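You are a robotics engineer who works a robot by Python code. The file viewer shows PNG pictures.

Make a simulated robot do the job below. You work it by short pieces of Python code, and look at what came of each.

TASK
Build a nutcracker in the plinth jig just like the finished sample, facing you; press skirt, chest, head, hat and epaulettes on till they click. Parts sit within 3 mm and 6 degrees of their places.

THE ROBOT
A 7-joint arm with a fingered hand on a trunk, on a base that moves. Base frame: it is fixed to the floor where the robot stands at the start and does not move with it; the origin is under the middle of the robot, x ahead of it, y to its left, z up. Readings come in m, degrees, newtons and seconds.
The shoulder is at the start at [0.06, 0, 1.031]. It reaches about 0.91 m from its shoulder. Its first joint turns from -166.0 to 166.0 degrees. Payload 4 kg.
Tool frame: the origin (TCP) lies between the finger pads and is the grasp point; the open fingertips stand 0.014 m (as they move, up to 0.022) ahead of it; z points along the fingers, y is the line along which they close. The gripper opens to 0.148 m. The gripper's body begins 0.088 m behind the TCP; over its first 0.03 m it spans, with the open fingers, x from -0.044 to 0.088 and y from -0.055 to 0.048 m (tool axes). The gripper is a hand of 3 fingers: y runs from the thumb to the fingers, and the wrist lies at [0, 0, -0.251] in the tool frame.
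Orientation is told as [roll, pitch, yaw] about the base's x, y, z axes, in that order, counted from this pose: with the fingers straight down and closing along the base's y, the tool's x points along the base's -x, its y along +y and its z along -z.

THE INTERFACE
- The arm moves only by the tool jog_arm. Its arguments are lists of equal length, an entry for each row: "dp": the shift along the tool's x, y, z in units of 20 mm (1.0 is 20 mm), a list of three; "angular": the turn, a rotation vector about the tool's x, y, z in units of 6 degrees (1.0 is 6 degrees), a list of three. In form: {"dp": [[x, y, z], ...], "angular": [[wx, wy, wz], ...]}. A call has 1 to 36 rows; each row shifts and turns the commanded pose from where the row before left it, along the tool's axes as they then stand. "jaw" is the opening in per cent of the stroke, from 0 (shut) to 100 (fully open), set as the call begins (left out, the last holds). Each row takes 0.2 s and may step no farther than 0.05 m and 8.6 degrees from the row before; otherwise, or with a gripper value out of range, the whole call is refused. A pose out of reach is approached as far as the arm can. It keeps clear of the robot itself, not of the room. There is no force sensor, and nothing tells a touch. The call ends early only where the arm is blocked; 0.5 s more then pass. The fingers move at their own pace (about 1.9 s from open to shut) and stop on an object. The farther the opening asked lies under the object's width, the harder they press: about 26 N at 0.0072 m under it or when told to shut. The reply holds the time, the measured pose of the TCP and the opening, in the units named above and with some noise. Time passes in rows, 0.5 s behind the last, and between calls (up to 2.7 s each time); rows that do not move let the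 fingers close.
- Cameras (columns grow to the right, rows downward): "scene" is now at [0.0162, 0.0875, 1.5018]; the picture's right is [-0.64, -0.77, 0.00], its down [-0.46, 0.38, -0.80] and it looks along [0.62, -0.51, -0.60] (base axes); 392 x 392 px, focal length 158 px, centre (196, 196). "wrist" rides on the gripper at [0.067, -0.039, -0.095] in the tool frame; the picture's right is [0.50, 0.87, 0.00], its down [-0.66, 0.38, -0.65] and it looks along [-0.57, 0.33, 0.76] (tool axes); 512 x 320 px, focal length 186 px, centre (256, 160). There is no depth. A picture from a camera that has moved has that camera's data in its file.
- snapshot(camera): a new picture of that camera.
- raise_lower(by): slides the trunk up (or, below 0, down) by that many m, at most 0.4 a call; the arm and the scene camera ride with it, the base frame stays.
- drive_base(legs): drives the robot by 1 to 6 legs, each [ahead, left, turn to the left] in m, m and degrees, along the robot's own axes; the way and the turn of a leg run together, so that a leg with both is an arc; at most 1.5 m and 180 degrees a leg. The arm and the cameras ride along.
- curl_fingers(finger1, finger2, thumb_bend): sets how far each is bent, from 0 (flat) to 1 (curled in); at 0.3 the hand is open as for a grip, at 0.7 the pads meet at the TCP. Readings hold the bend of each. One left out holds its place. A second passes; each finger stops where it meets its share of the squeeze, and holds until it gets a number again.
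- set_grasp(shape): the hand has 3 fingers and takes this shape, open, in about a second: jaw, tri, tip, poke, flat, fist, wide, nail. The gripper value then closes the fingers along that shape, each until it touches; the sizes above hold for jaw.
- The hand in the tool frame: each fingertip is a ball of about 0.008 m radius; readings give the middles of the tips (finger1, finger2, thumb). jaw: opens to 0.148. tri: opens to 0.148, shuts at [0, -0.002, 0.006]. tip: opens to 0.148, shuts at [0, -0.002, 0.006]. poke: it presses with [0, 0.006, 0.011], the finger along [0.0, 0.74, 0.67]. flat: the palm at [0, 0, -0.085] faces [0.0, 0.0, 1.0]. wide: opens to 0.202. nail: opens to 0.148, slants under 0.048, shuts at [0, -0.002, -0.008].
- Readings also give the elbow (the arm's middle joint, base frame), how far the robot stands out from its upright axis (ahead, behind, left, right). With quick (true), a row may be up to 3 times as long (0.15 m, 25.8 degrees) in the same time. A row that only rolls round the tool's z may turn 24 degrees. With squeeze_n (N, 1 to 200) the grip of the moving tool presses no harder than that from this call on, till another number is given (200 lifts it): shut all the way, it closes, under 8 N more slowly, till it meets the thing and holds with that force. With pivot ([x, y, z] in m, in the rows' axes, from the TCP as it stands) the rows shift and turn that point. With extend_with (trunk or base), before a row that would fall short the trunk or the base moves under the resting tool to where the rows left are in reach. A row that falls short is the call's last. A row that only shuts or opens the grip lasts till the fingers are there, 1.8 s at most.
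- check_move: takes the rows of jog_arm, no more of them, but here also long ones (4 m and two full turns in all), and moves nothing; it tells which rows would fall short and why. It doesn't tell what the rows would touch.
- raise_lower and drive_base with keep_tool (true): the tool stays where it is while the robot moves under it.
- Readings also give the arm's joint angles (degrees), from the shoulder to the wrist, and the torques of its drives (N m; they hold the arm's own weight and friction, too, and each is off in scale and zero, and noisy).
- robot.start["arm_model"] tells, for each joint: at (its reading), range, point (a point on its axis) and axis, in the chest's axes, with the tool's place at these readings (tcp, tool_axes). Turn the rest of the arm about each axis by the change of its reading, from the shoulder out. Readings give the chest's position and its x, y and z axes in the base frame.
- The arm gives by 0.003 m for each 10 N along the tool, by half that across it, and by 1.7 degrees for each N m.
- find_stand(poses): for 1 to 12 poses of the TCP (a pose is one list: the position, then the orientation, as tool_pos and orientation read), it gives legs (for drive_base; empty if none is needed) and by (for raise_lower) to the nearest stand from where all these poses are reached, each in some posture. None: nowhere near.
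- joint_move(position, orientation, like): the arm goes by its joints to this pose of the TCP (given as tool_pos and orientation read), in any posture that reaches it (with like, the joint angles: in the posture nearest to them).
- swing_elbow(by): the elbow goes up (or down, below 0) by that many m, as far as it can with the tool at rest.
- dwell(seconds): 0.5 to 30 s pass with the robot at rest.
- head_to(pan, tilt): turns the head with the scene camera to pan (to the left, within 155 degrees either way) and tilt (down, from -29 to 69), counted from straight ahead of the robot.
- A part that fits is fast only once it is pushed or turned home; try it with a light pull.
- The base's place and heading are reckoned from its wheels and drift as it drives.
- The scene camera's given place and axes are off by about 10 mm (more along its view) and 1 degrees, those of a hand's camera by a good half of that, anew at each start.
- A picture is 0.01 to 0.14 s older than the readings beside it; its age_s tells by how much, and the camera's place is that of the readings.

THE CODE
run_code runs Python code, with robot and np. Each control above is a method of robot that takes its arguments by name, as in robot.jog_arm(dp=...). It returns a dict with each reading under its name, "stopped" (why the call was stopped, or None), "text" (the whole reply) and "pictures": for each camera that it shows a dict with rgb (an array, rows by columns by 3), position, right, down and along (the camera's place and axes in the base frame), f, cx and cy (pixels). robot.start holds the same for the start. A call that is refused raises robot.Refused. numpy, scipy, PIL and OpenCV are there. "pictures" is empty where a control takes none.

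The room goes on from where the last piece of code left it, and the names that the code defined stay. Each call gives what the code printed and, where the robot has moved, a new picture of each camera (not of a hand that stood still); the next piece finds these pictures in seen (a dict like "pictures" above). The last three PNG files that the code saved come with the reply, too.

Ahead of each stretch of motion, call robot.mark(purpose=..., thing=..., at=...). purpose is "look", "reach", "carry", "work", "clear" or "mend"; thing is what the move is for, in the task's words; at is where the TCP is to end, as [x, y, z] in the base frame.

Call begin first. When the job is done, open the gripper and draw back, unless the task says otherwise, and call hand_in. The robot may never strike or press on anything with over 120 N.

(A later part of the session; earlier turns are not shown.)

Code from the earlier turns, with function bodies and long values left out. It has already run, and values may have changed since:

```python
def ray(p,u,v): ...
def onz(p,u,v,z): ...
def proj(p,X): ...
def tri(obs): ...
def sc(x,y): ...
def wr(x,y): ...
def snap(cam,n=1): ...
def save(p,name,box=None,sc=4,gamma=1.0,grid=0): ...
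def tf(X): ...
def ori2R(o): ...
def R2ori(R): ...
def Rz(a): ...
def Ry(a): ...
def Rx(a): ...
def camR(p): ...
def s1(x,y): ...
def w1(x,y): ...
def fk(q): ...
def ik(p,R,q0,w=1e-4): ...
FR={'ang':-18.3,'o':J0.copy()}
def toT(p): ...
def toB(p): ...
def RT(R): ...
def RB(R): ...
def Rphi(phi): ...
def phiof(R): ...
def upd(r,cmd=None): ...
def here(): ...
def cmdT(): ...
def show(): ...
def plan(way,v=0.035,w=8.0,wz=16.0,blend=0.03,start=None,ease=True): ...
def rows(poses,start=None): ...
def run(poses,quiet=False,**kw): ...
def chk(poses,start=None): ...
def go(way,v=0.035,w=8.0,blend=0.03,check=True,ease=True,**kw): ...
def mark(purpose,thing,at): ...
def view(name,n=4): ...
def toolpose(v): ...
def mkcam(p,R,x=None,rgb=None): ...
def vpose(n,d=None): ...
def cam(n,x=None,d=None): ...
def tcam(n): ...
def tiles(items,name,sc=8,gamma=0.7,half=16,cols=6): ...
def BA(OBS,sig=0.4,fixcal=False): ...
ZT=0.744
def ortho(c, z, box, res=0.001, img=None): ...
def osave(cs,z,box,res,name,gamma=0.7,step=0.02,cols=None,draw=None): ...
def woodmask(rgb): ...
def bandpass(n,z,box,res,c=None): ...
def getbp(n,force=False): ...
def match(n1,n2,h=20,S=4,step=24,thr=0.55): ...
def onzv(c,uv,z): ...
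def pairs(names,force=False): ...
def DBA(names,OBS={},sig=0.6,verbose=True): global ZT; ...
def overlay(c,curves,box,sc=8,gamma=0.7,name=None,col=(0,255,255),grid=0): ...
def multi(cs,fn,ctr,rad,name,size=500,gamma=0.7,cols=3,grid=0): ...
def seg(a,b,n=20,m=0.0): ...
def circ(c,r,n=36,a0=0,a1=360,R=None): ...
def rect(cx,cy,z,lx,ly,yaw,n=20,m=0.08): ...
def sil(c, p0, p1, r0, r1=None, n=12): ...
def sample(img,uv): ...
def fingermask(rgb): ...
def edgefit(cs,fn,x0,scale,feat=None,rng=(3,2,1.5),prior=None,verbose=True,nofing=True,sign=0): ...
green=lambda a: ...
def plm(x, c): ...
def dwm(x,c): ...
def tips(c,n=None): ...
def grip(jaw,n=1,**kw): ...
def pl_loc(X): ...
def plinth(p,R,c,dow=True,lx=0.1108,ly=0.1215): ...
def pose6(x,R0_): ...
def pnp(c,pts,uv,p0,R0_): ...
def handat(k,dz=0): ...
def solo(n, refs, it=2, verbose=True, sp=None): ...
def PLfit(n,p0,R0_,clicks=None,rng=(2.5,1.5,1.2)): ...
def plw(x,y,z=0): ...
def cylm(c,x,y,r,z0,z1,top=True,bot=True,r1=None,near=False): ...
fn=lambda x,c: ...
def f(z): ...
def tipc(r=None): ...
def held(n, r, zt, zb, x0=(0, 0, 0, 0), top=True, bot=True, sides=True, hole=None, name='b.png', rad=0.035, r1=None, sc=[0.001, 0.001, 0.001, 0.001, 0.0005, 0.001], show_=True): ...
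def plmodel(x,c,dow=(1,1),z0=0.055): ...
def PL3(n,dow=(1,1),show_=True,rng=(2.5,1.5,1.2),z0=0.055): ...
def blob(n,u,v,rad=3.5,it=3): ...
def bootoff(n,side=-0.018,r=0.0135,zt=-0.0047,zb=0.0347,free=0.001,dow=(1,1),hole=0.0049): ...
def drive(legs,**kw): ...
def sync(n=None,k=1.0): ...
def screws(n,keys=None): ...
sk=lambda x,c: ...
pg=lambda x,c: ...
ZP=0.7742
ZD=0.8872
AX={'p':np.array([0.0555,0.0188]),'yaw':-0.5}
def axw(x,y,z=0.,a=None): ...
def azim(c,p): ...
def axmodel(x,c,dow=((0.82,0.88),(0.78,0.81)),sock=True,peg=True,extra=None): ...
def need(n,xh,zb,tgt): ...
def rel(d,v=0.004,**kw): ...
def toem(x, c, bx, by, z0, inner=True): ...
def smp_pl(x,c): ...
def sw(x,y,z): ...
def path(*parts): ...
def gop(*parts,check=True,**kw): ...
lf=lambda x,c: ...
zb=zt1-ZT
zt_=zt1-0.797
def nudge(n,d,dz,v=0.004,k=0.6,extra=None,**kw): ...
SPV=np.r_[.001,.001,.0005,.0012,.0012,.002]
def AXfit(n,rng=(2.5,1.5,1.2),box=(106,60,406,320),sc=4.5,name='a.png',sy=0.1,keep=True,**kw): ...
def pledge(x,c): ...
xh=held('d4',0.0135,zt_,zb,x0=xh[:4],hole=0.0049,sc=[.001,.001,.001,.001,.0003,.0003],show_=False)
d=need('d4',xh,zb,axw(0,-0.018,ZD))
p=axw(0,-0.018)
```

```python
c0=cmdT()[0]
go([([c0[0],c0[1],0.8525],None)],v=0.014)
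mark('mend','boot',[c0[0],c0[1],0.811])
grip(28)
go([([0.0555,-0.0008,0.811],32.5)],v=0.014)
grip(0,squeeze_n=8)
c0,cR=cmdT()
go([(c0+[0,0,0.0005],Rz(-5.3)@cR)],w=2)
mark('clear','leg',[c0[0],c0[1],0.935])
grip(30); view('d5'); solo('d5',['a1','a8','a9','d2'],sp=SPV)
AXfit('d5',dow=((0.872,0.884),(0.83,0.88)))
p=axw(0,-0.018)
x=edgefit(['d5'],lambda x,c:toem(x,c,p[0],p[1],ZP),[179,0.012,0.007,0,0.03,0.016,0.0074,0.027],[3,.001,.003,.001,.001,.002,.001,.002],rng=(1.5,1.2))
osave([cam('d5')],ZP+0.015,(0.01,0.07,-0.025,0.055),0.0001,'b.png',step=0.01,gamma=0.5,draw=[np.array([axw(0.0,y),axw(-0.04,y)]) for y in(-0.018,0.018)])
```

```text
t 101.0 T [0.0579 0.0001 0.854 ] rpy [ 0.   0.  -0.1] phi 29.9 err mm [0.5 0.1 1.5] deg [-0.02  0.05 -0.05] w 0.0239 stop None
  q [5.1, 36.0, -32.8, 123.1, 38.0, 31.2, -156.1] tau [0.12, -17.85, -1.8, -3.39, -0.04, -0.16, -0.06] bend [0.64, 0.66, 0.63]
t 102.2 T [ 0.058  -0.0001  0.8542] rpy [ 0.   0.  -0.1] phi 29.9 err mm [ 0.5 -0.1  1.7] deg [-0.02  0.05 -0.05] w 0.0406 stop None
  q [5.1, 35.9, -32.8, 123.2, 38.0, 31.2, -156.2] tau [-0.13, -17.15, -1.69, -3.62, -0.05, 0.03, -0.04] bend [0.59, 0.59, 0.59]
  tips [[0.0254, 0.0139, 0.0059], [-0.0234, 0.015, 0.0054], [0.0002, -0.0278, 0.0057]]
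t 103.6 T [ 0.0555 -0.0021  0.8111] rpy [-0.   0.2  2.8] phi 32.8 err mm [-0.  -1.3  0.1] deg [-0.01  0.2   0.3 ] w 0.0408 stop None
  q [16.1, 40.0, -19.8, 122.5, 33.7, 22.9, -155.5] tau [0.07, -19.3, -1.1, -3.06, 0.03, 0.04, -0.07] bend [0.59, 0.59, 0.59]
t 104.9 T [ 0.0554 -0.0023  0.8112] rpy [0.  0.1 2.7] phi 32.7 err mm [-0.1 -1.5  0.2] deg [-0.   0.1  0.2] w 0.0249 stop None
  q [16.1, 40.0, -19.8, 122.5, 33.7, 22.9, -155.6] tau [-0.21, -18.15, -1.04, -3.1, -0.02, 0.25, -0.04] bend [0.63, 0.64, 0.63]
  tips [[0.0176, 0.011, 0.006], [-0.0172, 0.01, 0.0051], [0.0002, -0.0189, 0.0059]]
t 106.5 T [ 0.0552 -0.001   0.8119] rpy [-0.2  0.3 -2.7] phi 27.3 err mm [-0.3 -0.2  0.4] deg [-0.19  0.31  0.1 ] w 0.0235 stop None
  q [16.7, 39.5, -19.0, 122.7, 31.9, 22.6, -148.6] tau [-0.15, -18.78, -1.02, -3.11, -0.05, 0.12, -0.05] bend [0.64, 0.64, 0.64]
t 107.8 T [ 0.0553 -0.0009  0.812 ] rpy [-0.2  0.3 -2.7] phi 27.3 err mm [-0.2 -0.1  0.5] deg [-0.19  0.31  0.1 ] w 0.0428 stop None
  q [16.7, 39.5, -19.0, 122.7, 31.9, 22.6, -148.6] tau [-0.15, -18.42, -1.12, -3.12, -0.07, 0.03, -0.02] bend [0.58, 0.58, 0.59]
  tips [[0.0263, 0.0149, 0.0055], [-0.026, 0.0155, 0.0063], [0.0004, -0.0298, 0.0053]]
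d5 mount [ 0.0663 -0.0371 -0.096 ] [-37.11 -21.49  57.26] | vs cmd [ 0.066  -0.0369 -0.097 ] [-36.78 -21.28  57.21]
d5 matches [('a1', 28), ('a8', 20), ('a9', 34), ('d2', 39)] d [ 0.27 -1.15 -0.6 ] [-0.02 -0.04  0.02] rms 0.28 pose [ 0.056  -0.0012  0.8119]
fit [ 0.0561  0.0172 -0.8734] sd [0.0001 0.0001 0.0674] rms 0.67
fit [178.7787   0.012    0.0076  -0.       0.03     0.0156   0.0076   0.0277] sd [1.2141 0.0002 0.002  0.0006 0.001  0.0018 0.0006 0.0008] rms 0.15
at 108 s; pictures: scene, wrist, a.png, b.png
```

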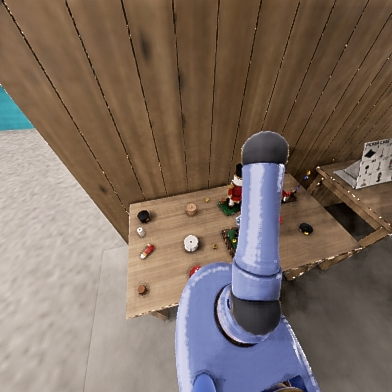

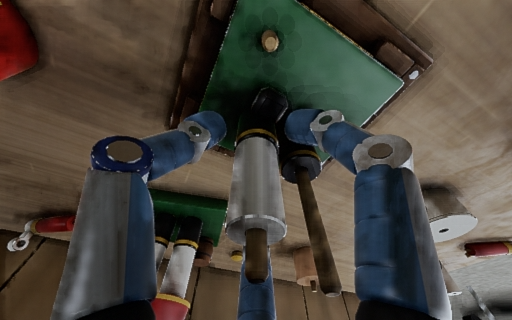

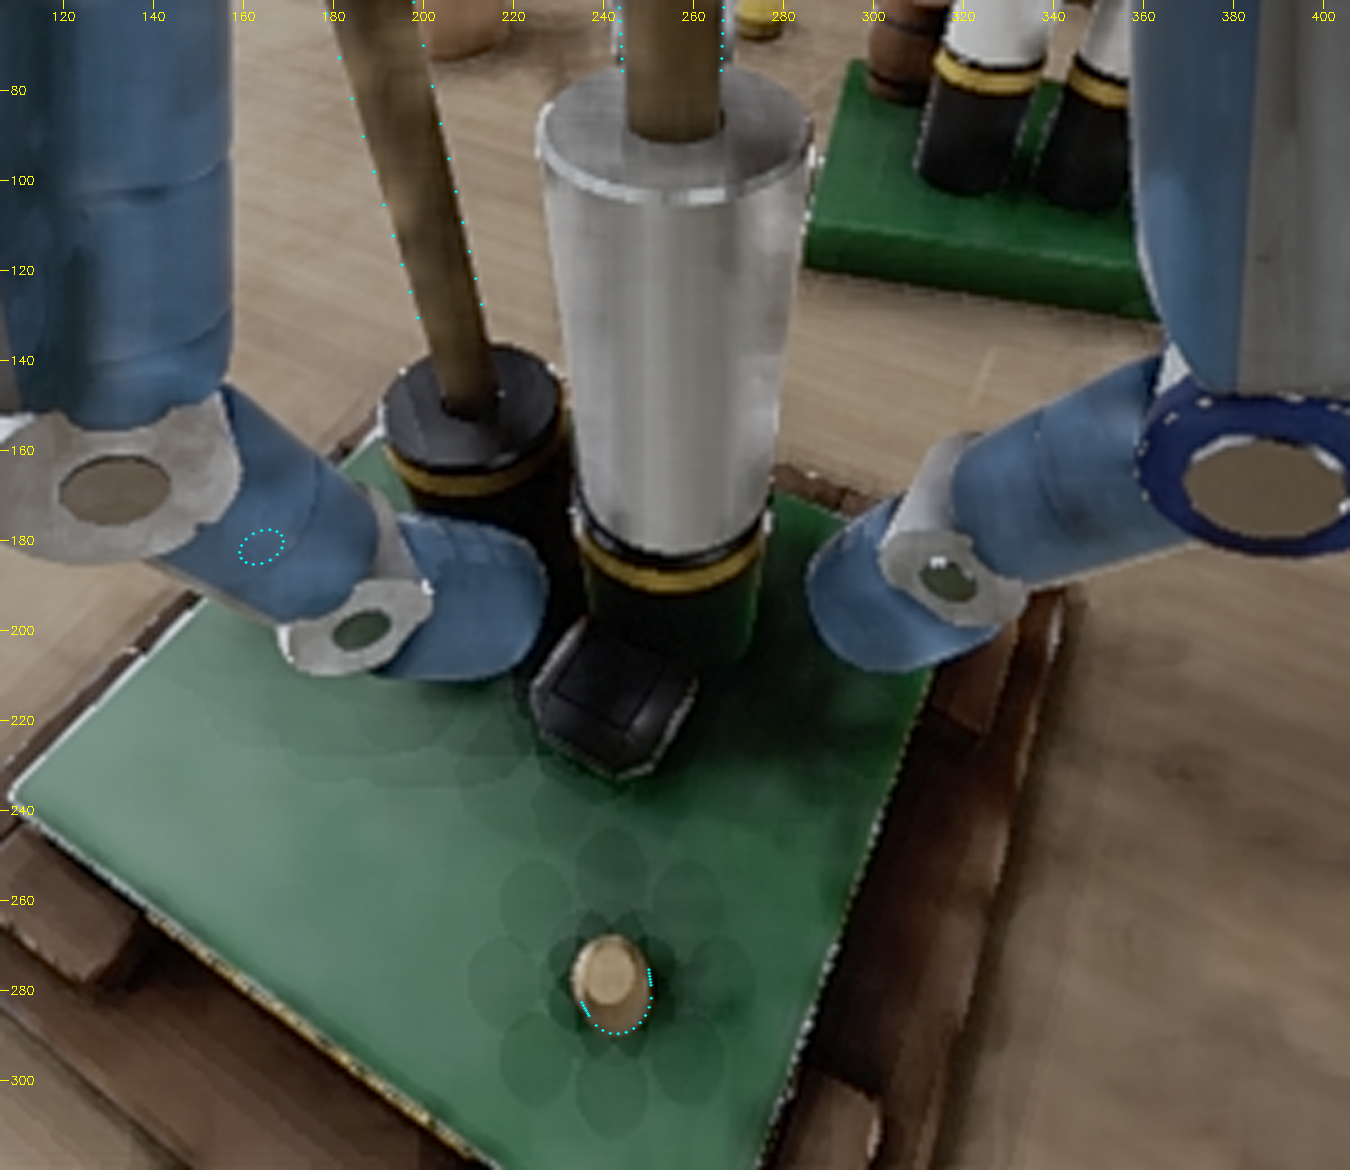

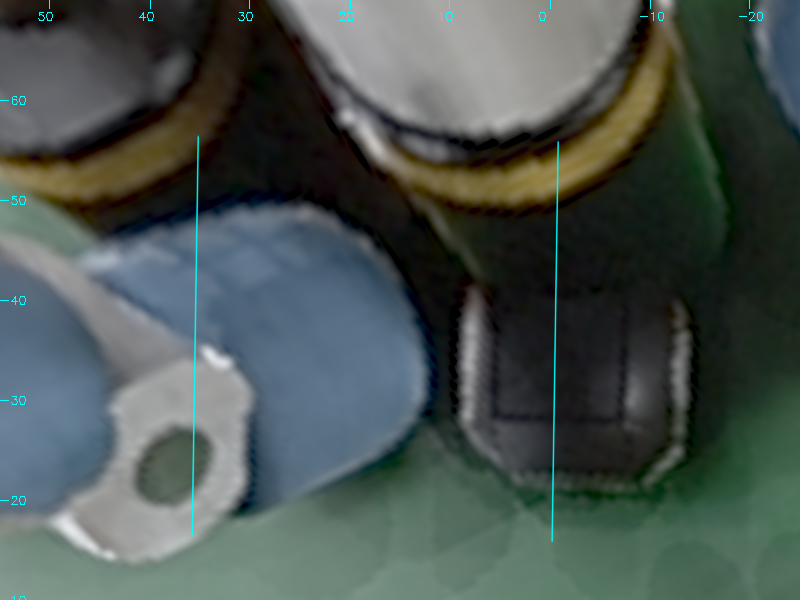

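```python
c0=cmdT()[0]
mark('reach','leg',[0.2136,0.5395,0.779])
gop(([([c0[0]+0.0005,c0[1],0.935],None)],dict(v=0.035)),([([0.09,0.2,0.94],42),([0.15,0.44,0.90],55)],dict(v=0.04,blend=0.03)))
view('e0'); overlay(cam('e0'),[],(0,0,512,320),3,name='b.png',grid=20)
go([([0.2136,0.5395,0.87],55),([0.2136,0.5395,0.835],55)],v=0.03,blend=0.015); view('e1'); c=cam('e1')
xl=edgefit(['e0','e1'],lf,[0.2136,0.5395,0.0135,0.797,0.0135],[.003,.003,.0005,.002,.0005],rng=(4,2.5,1.5))
xl=edgefit(['e1'],lf,xl,[.003,.003,.0003,.0005,.0003],rng=(2.5,1.5))
overlay(c,lf(xl,c),(0,0,512,320),3,name='a.png',grid=20); print(vpose('e1')[0])
```

```text
t 112.2 T [0.15   0.4392 0.8983] rpy [ 0.2  0.1 25. ] phi 55.0 err mm [-0.  -0.8 -1.7] deg [ 0.14  0.18 -0.  ] w 0.0431 stop None
  q [-41.2, 36.8, -15.6, 101.4, 13.7, 43.8, -96.3] tau [0.11, -21.4, -0.82, -4.94, 0.02, -0.07, -0.07] bend [0.58, 0.58, 0.59]
e0 mount [ 0.0658 -0.0387 -0.0972] [-36.98 -21.31  57.34] | vs cmd [ 0.066  -0.0397 -0.0955] [-37.11 -21.13  57.42]
t 114.0 T [0.2131 0.5405 0.8351] rpy [ 0.1 -0.1 24.9] phi 54.9 err mm [-0.5  1.   0.1] deg [ 0.13 -0.05 -0.1 ] w 0.0431 stop None
  q [-42.1, 58.4, -12.6, 71.0, 13.7, 51.9, -87.8] tau [-0.26, -27.29, -0.98, -5.51, -0.04, -0.05, -0.05] bend [0.58, 0.58, 0.59]
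e1 mount [ 0.0678 -0.0394 -0.0959] [-36.95 -21.26  57.25] | vs cmd [ 0.0681 -0.0383 -0.0958] [-37.08 -21.33  57.34]
fit [0.2135 0.5405 0.0136 0.7966 0.0131] sd [0.0001 0.0002 0.0001 0.0004 0.0001] rms 0.7
fit [0.2135 0.5406 0.0137 0.7964 0.0131] sd [0.0001 0.0002 0.0001 0.0003 0.0001] rms 0.74
[0.2128 0.5401 0.8355]
at 114 s; pictures: scene, wrist, b.png, a.png
```

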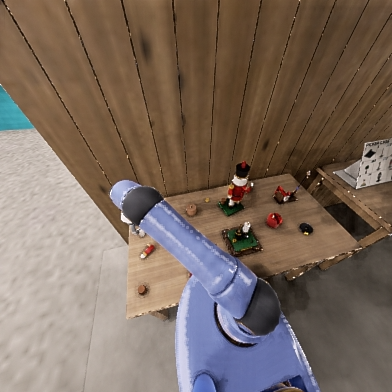

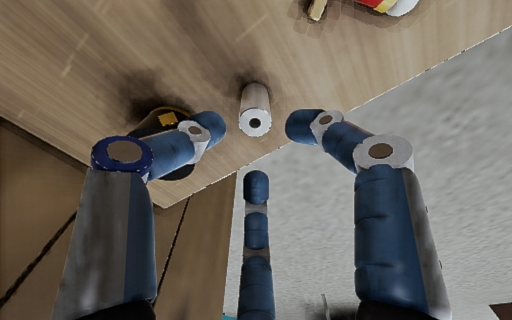

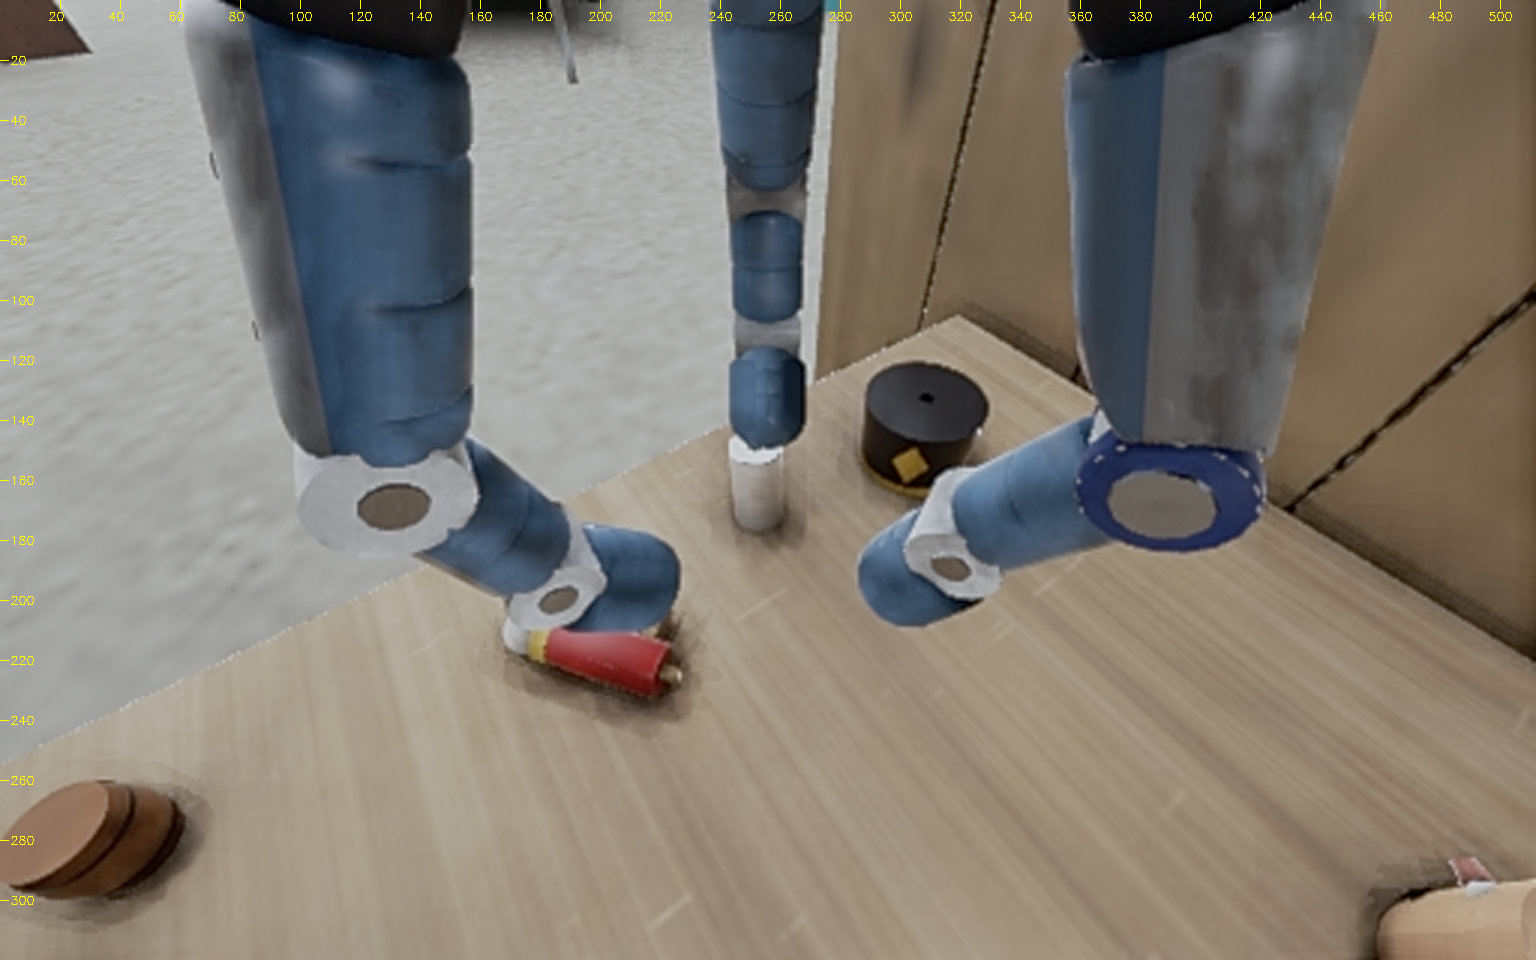

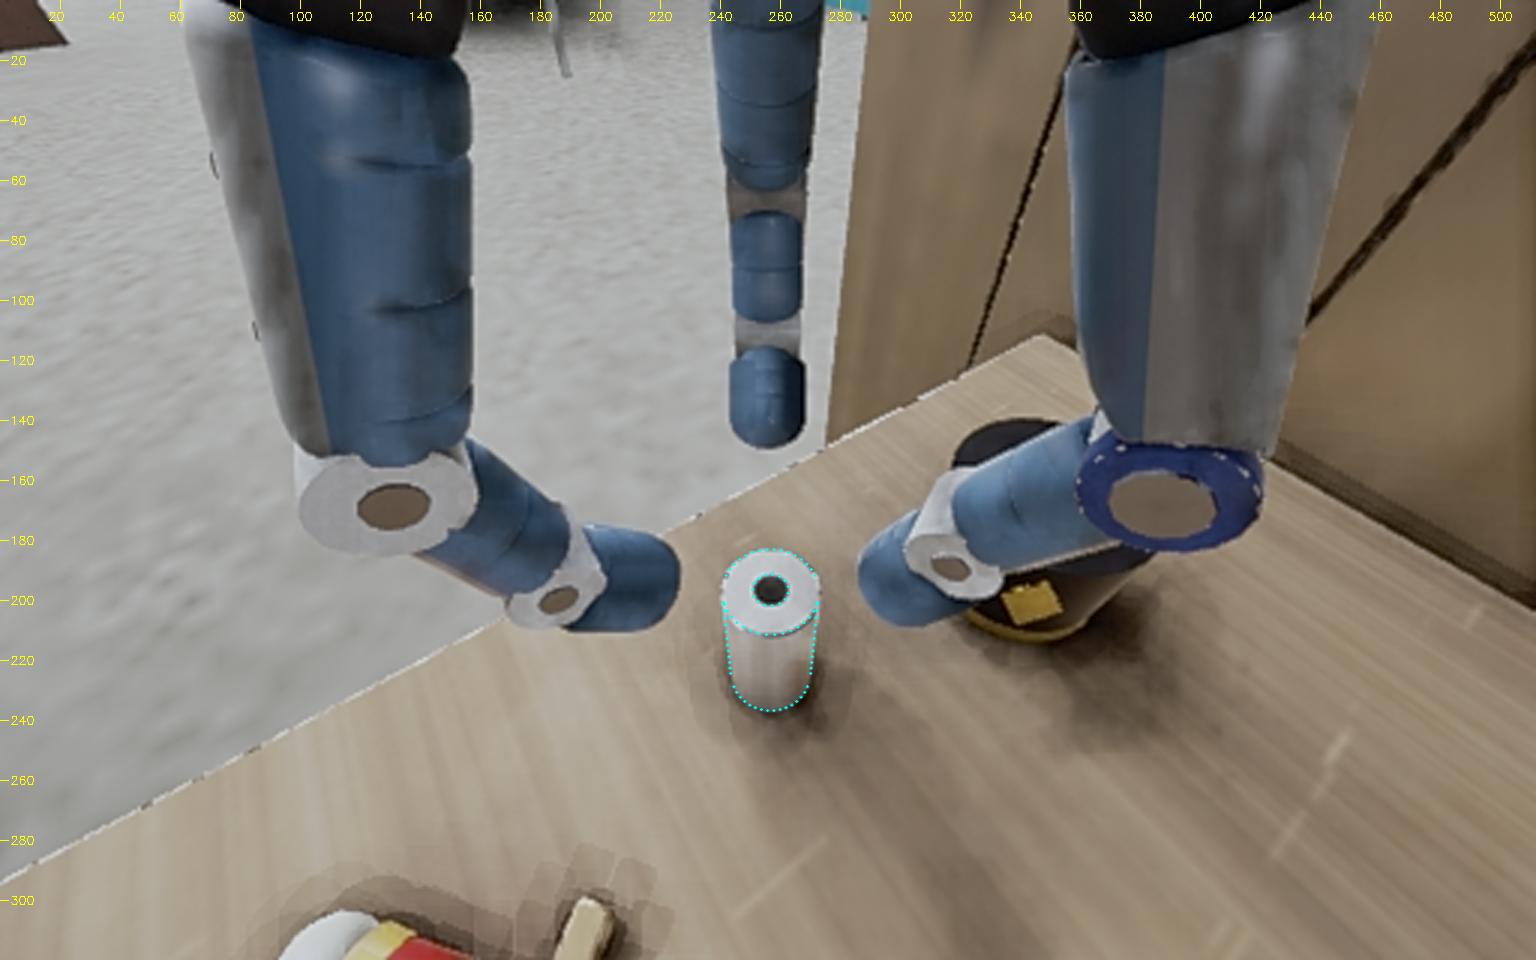

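```python
go([([0.2135,0.5400,0.779],55)],v=0.02)
grip(0,squeeze_n=14); view('e2'); zt1=vpose('e2')[0][2]
zb=zt1-ZT; zt_=zt1-0.7968; g=axw(0,0.018)
xh=held('e2',0.0134,zt_,zb,x0=(-0.001,0.001,-0.001,0.001),hole=0.0049,sc=[.001,.001,.001,.001,.0003,.0003],show_=False); print(tipc(),zt1)
mark('carry','leg',[g[0],g[1],0.85])
c0=cmdT()[0]; o=Rphi(-30)@[xh[2],xh[3],0]; g=g-o
go([([c0[0],c0[1],0.85],50),([0.12,0.25,0.955],0),([g[0],g[1],0.955],-30),([g[0],g[1],ZD+zb+0.006],-30)],v=0.04,blend=0.015); view('e3')
solo('e3',['a1','c2','d2'],sp=SPV); screws('e3')
AXfit('e3',dow=((0.872,0.882),(0.82,0.85)))
xh=held('e3',0.0134,zt_,zb,x0=xh[:4],hole=0.0049,sc=[.001,.001,.001,.001,.0003,.0003])
d=need('e3',xh,zb,axw(0,0.018,ZD))
```

```text
t 115.4 T [0.2127 0.54   0.7785] rpy [ 0.1 -0.1 25. ] phi 55.0 err mm [-0.8 -0.  -0.5] deg [ 0.13 -0.05  0.  ] w 0.0431 stop None
  q [-42.2, 65.1, -13.0, 69.0, 16.1, 47.5, -89.2] tau [-0.11, -27.71, -1.04, -5.1, -0.04, -0.05, -0.05] bend [0.58, 0.58, 0.59]
t 116.7 T [0.2127 0.5398 0.7787] rpy [ 0.1 -0.1 24.9] phi 54.9 err mm [-0.8 -0.2 -0.3] deg [ 0.13 -0.05 -0.1 ] w 0.0197 stop None
  q [-42.2, 65.1, -13.0, 69.1, 16.1, 47.4, -89.2] tau [-0.12, -26.69, -1.1, -5.6, -0.07, 0.04, -0.02] bend [0.64, 0.63, 0.66]
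  tips [[0.0156, 0.0089, 0.0073], [-0.019, 0.0106, 0.0065], [-0.0004, -0.0167, 0.0062]]
e2 mount [ 0.0657 -0.0392 -0.0951] [-37.   -21.29  57.2 ] | vs cmd [ 0.0668 -0.0391 -0.0946] [-37.13 -21.36  57.29]
fit [-0.0017  0.0027 -0.0006  0.0016 -0.0001  0.0002] sd [0.0003 0.0002 0.0002 0.0002 0.0001 0.0003] rms 0.59
(array([-0.0021,  0.0021]), np.float64(0.018920170031534785)) 0.7787054430406855
t 120.9 T [0.0532 0.035  0.9306] rpy [  0.    0.1 -59.9] phi -29.9 err mm [-1.5  0.1  1. ] deg [0.09 0.05 0.1 ] w 0.0212 stop None
  q [-10.2, 23.6, -44.7, 126.2, 26.4, 39.5, -82.8] tau [-0.44, -14.02, -1.5, -4.33, -0.12, -0.08, 0.0] bend [0.65, 0.64, 0.65]
e3 mount [ 0.0681 -0.0377 -0.094 ] [-37.08 -21.33  57.34] | vs cmd [ 0.0687 -0.0391 -0.0951] [-37.04 -21.2   57.28]
e3 matches [('a1', 75), ('c2', 191), ('d2', 59)] d [ 0.52 -1.56  0.49] [-0.07 -0.1  -0.08] rms 0.25 pose [0.054  0.0342 0.9306]
NR [-0.5 -0.9] | FR [ 0.8 -0.6] | FL [0.1 0.2] | 
fit [ 0.0558  0.0171 -0.9245] sd [0.0001 0.0001 0.0866] rms 0.47
fit [-0.0022  0.0038 -0.0019  0.0028  0.0001  0.    ] sd [0.0003 0.0002 0.0002 0.0002 0.0001 0.0003] rms 0.53
bottom [0.0574 0.0339 0.8941] target [0.0561 0.0351 0.8872] need mm [-1.4  1.2 -6.9] tips (array([-0.0021,  0.0023]), np.float64(0.018064320736714476))
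at 121 s; pictures: scene, wrist, a.png, b.png
```

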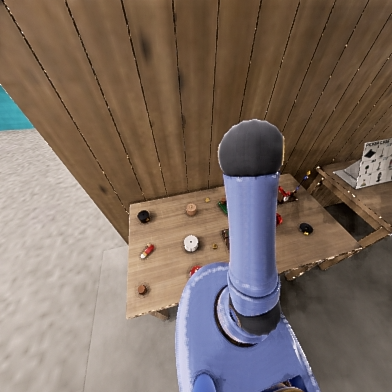

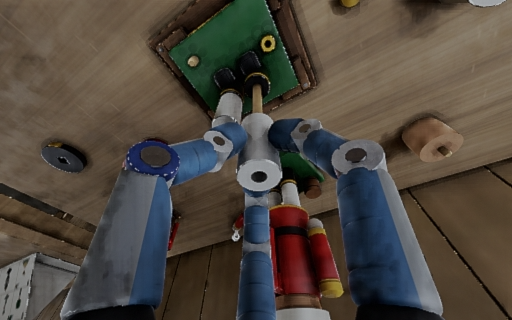

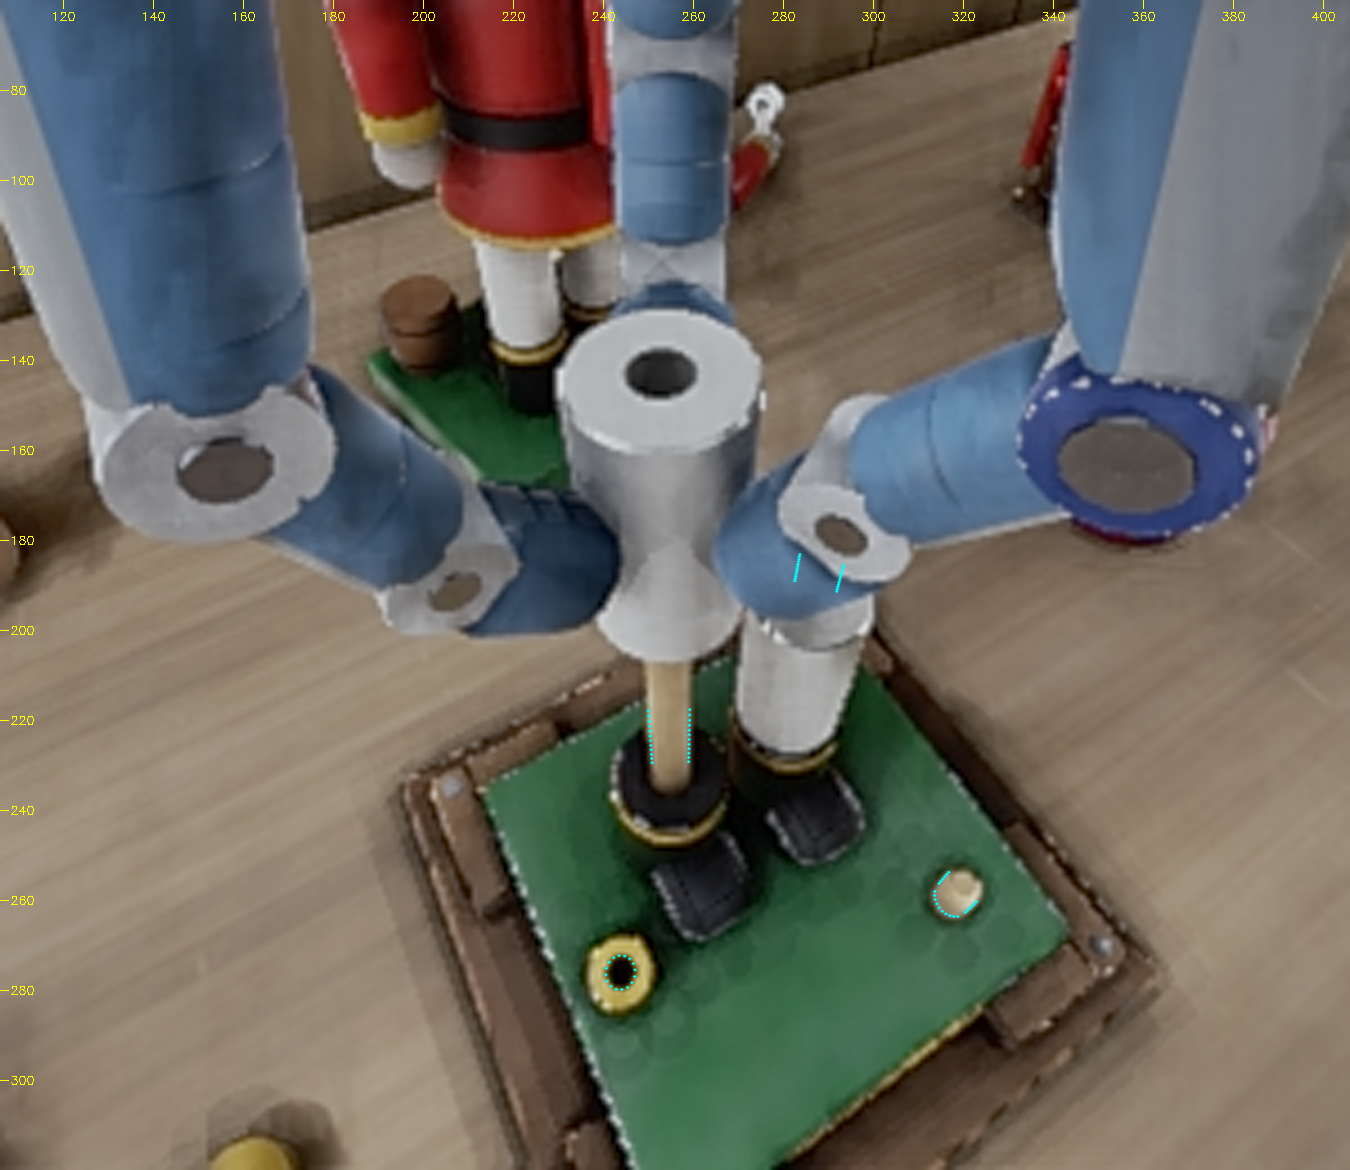

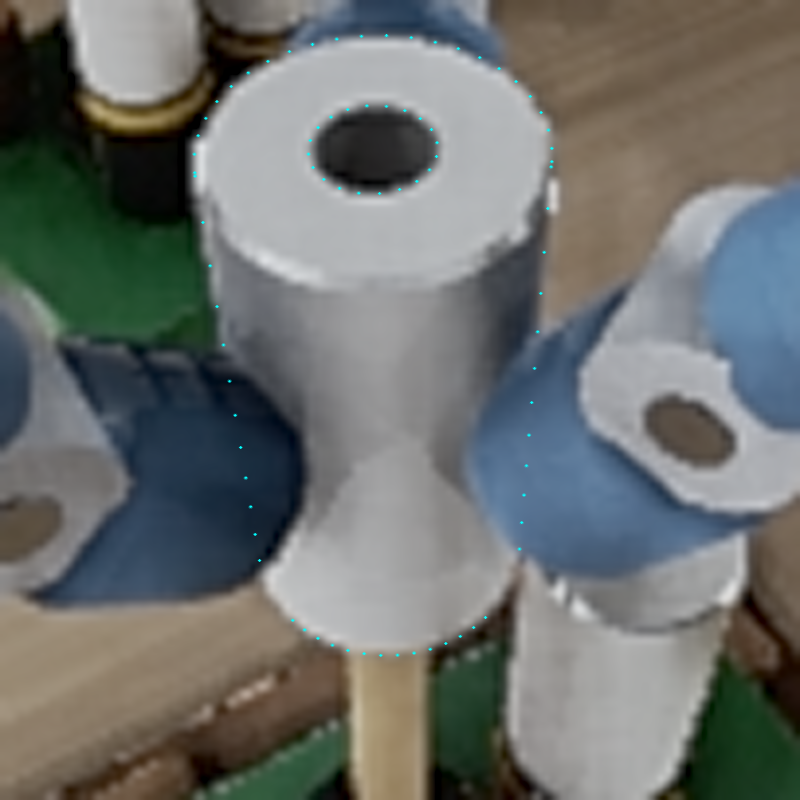

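```python
def reframe(dp,dyaw=0.0,about=None):
    # new table coords = Rz(dyaw)(old-about)+about+dp
    about=here()[0] if about is None else np.asarray(about,float); dp=np.r_[dp[:2],0]; about=np.r_[about[:2],0]
    B=toB(about); FR['ang']-=dyaw; FR['o']=B-Rz(FR['ang'])@(about+dp)
reframe([0.0004,-0.0011],-0.04)
nudge('e3',d,-0.0048,k=0.4); view('e4'); solo('e4',['a1','c2','e3'],sp=SPV)
AXfit('e4',dow=((0.872,0.882),(0.82,0.85)),name=None)
d=need('e4',xh,zb,axw(0,0.018,ZD))
```

```text
t 121.9 T [0.0526 0.0353 0.9239] rpy [  0.    0.1 -59.9] phi -29.9 err mm [-0.7  0.2 -0.9] deg [0.09 0.05 0.1 ] w 0.0212 stop None
  q [-9.6, 24.1, -43.9, 127.0, 27.3, 38.3, -83.6] tau [0.0, -14.06, -1.47, -4.42, -0.02, -0.02, -0.04] bend [0.65, 0.64, 0.65]
e4 mount [ 0.0681 -0.0392 -0.0958] [-37.18 -21.37  57.37] | vs cmd [ 0.0684 -0.0399 -0.095 ] [-37.14 -21.25  57.3 ]
e4 matches [('a1', 75), ('c2', 186), ('e3', 212)] d [-0.37  0.02 -0.37] [-0.04 -0.03  0.01] rms 0.2 pose [0.0518 0.0357 0.9239]
fit [ 0.0559  0.0171 -0.9048] sd [0.0001 0.0001 0.0873] rms 0.42
bottom [0.0553 0.0355 0.8875] target [0.0562 0.0351 0.8872] need mm [ 0.9 -0.4 -0.3] tips (array([-0.0021,  0.0023]), np.float64(0.018064320736714476))
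at 122 s; pictures: scene, wrist
```

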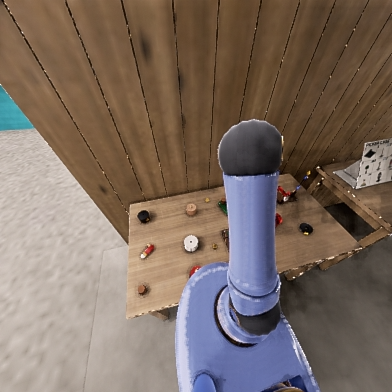

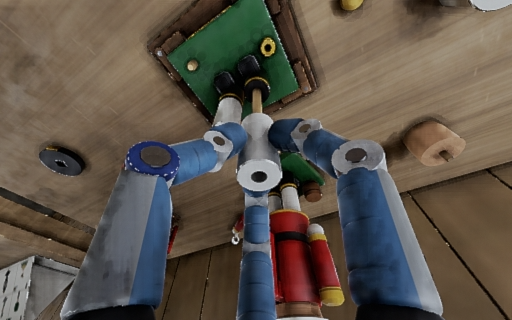

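```python
r=nudge('e4',d*0.7,-0.0005,v=0.003,k=0.3,extra=-0.011)
e=here()[0]-cmdT()[0]
if e[2]<0.002 and r['joint torques'][1]<-13:
    c0=cmdT()[0]
    go([([c0[0],c0[1],0.8135+zb+0.0005],None)],v=0.014)
    mark('clear','leg',[c0[0],c0[1],0.935])
    grip(30)
view('e5'); solo('e5',['a1','c5','e3'],sp=SPV)
AXfit('e5',dow=((0.872,0.882),(0.872,0.882)))
multi(['a1','a6','a7','d2','b3'],None,[-0.085,0.285,0.775],0.06,'b.png',size=500,grid=10)
```

```text
t 123.4 T [0.0523 0.0354 0.9123] rpy [  0.    0.1 -59.9] phi -29.9 err mm [-1.2  0.4 -1. ] deg [0.09 0.05 0.1 ] w 0.0213 stop None
  q [-7.9, 25.6, -42.1, 127.2, 29.2, 36.7, -85.2] tau [-0.05, -13.8, -1.48, -3.96, -0.09, 0.09, -0.03] bend [0.65, 0.64, 0.65]
t 124.9 T [0.0527 0.0337 0.8508] rpy [  0.    0.1 -59.9] phi -29.9 err mm [-0.8 -1.3  0.4] deg [0.09 0.05 0.1 ] w 0.0206 stop None
  q [1.2, 33.8, -31.5, 127.9, 38.7, 27.8, -93.3] tau [0.1, -16.0, -1.4, -3.53, 0.02, -0.06, -0.05] bend [0.65, 0.63, 0.66]
t 126.3 T [0.0528 0.0335 0.8512] rpy [  0.    0.1 -59.9] phi -29.9 err mm [-0.7 -1.5  0.8] deg [0.09 0.05 0.1 ] w 0.0452 stop None
  q [1.2, 33.8, -31.5, 127.9, 38.7, 27.8, -93.4] tau [-0.15, -16.26, -1.49, -3.4, -0.05, 0.06, -0.04] bend [0.58, 0.58, 0.58]
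  tips [[0.0256, 0.0143, 0.0058], [-0.0273, 0.0162, 0.0064], [0.0008, -0.0299, 0.0065]]
e5 mount [ 0.0679 -0.0372 -0.0946] [-37.13 -21.37  57.41] | vs cmd [ 0.0667 -0.0387 -0.0955] [-37.09 -21.25  57.34]
e5 matches [('a1', 46), ('c5', 59), ('e3', 107)] d [-0.46  0.88 -0.2 ] [-0.06 -0.06  0.02] rms 0.25 pose [0.0528 0.0351 0.8508]
fit [ 0.0563  0.0182 -0.8081] sd [0.0001 0.0001 0.0749] rms 0.6
Traceback (most recent call last):
  File "code65", line 11, in <module>
    multi(['a1','a6','a7','d2','b3'],None,[-0.085,0.285,0.775],0.06,'b.png',size=500,grid=10)
    ~~~~~^^^^^^^^^^^^^^^^^^^^^^^^^^^^^^^^^^^^^^^^^^^^^^^^^^^^^^^^^^^^^^^^^^^^^^^^^^^^^^^^^^^^
  File "code16", line 24, in multi
    ims.append(cv2.resize(overlay(c,fn(c) if fn else [],(u[0]-h,u[1]-h,u[0]+h,u[1]+h),size/(2*h),gamma,grid=grid),(size,size)))
                          ~~~~~~~^^^^^^^^^^^^^^^^^^^^^^^^^^^^^^^^^^^^^^^^^^^^^^^^^^^^^^^^^^^^^^^^^^^^^^^^^^^^^^^^
  File "code16", line 5, in overlay
    a=cv2.resize(a,None,fx=sc,fy=sc,interpolation=cv2.INTER_CUBIC); a=np.ascontiguousarray((255*(np.clip(a,0,255)/255)**gamma).astype(np.uint8))
cv2.error: OpenCV(4.12.0) /io/opencv/modules/imgproc/src/resize.cpp:4208: error: (-215:Assertion failed) !ssize.empty() in function 'resize'
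at 126 s; pictures: scene, wrist, a.png
```

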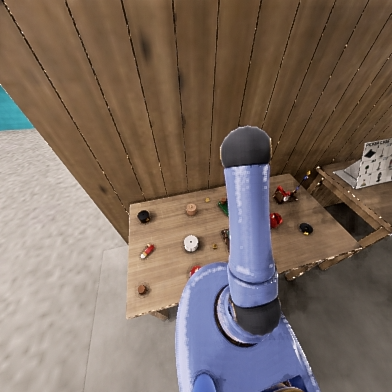

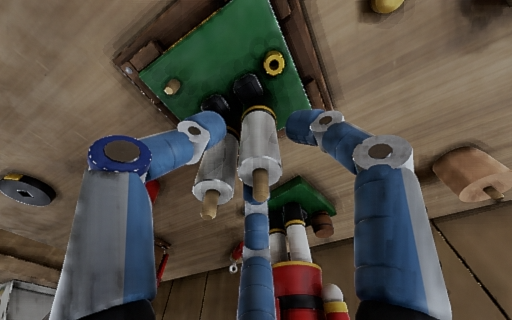

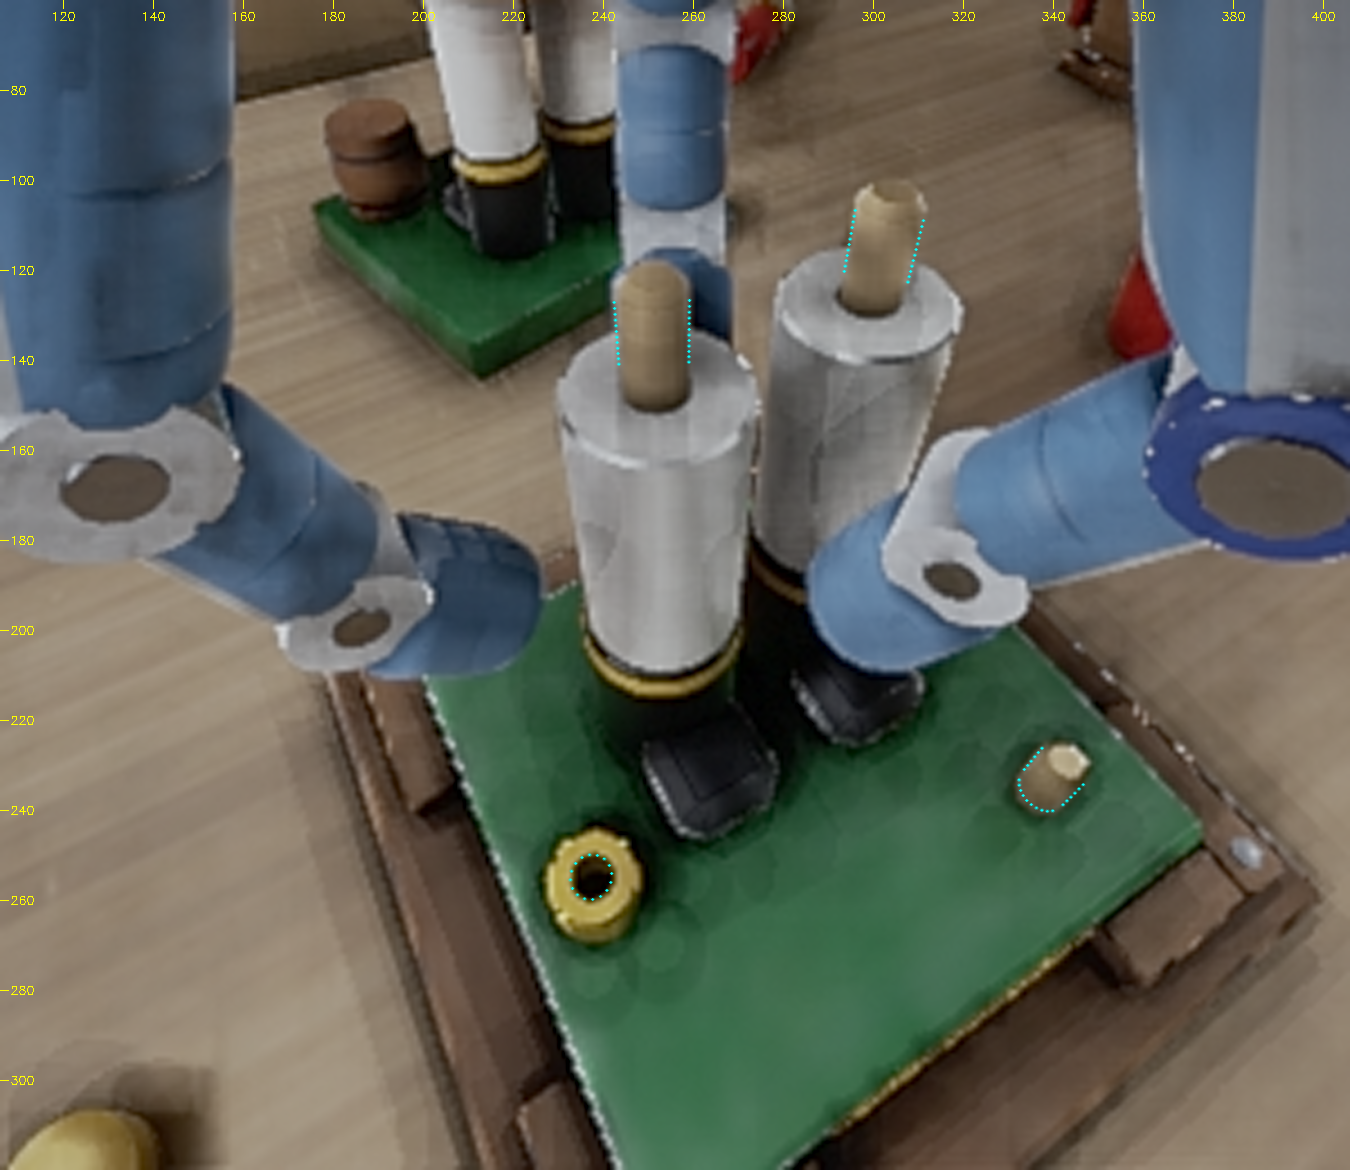

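```python
Xb,e=tri([(cam('e0'),50/3,836/3),(cam('a0'),444/3,428/3)]); print(Xb,e)
multi(['a0','a1','a6','d2','d4'],None,[-0.085,0.285,0.775],0.06,'b.png',size=500,grid=10)
multi(['b0','b3','b5','c5','a12','b2'],None,sw(-0.0546,-0.0383,0.778),0.03,'a.png',size=500,grid=10)
```

```text
[-0.0714  0.5433  0.7755] [array([1.2, 0.7]), array([-0.3, -0.2])]
at 126 s; pictures: b.png, a.png
```

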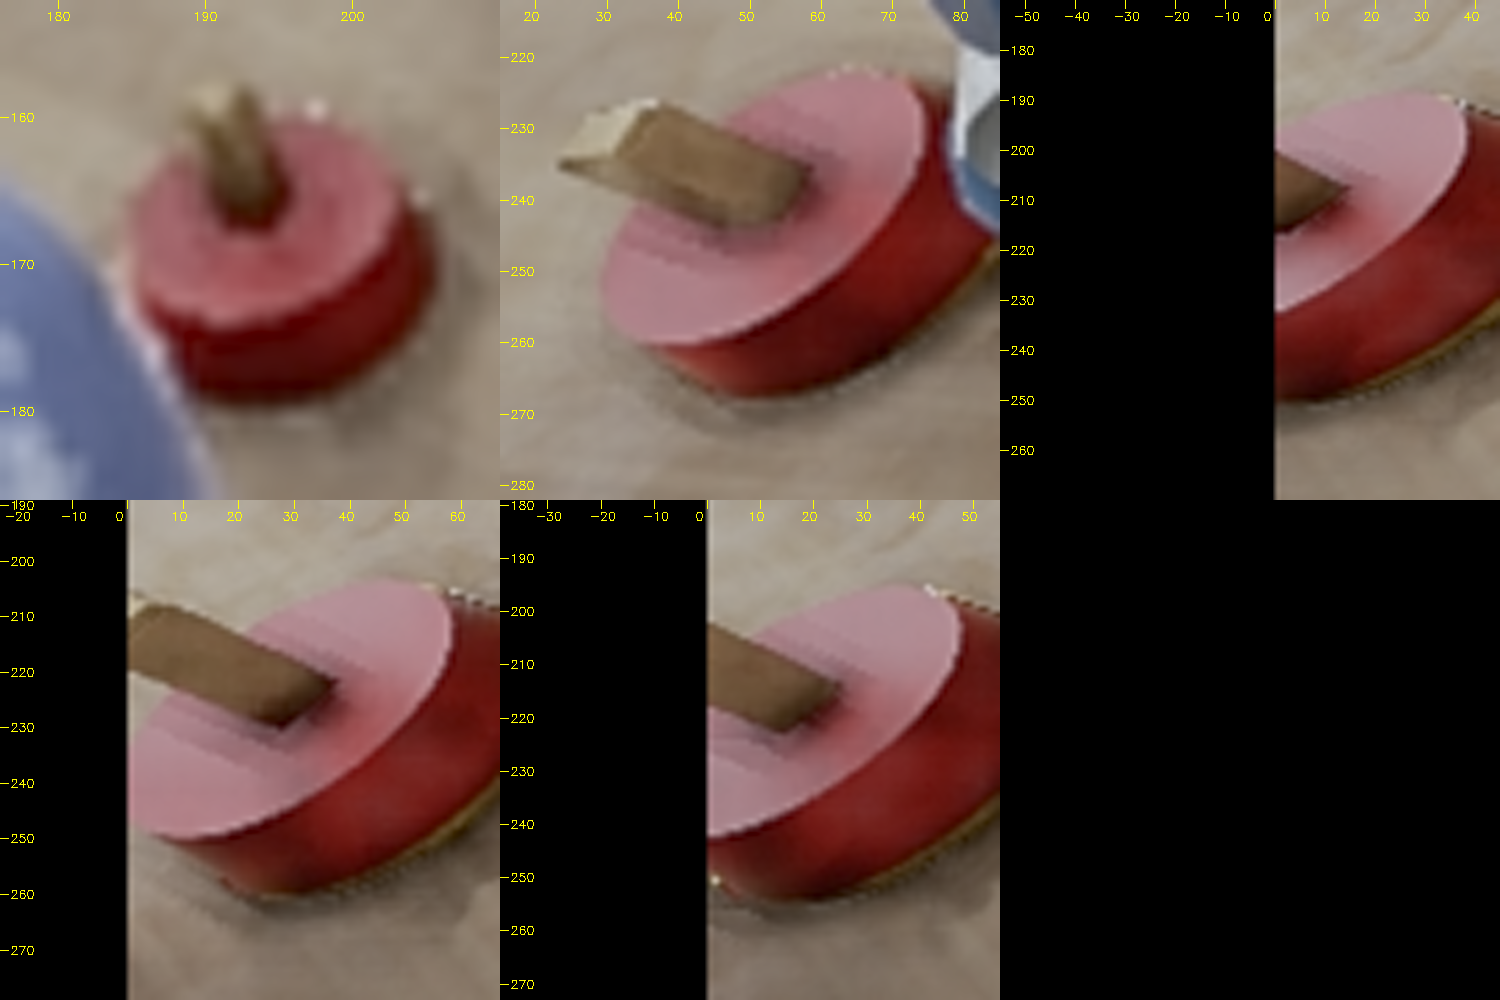

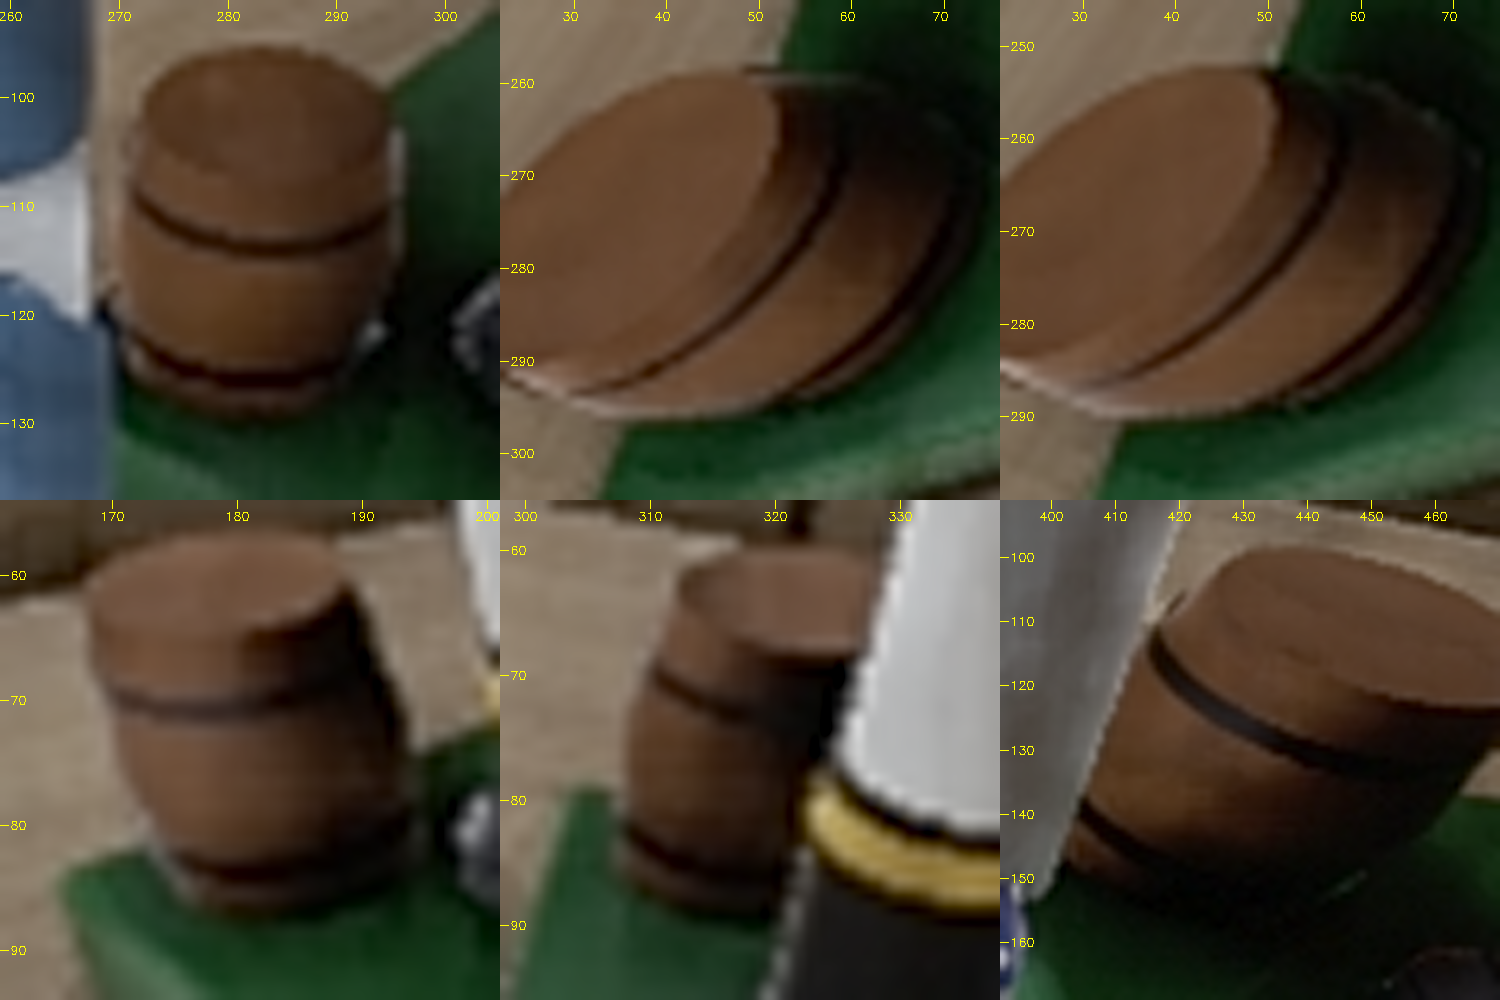

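```python
c0=cmdT()[0]
mark('reach','barrel',[-0.0714,0.5433,0.771])
gop(([([c0[0],c0[1],0.935],None)],dict(v=0.035)),([([0.08,0.3,0.93],-30),([-0.02,0.48,0.88],-30),([-0.0714,0.5433,0.85],-30),([-0.0714,0.5433,0.82],-30)],dict(v=0.04,blend=0.03)),jaw=36)
view('f0'); c=cam('f0')
bf=lambda x,c:[circ([x[0],x[1],x[3]],x[2],30,0,348)]+[circ([x[0],x[1],ZT+0.0265],0.0162,14,azim(c,x)-60,azim(c,x)+60)]
xb=edgefit(['f0','e0'],lambda x,c:bf(x,c)[:1],[-0.0714,0.5433,0.0145,0.7755],[.003,.003,.001,.002],rng=(4,2.5,1.5))
overlay(c,bf(xb,c),(0,0,512,320),3,name='a.png',grid=20); print(vpose('f0')[0])
```

```text
t 130.9 T [-0.0727  0.5431  0.8191] rpy [  0.   0. -60.] phi -30.0 err mm [-1.3 -0.2 -0.9] deg [ 0.    0.   -0.04] w 0.0543 stop None
  q [-82.3, 40.3, -24.8, 120.9, 37.3, 26.3, -1.3] tau [0.11, -19.24, -1.32, -3.05, 0.05, -0.02, -0.05] bend [0.56, 0.55, 0.55]
f0 mount [ 0.069  -0.0391 -0.0944] [-37.12 -21.44  57.27] | vs cmd [ 0.0695 -0.0403 -0.0935] [-37.11 -21.45  57.3 ]
fit [-0.0717  0.5458  0.0151  0.776 ] sd [0.0001 0.0001 0.0001 0.0001] rms 0.59
[-0.0733  0.5439  0.8188]
at 131 s; pictures: scene, wrist, a.png
```

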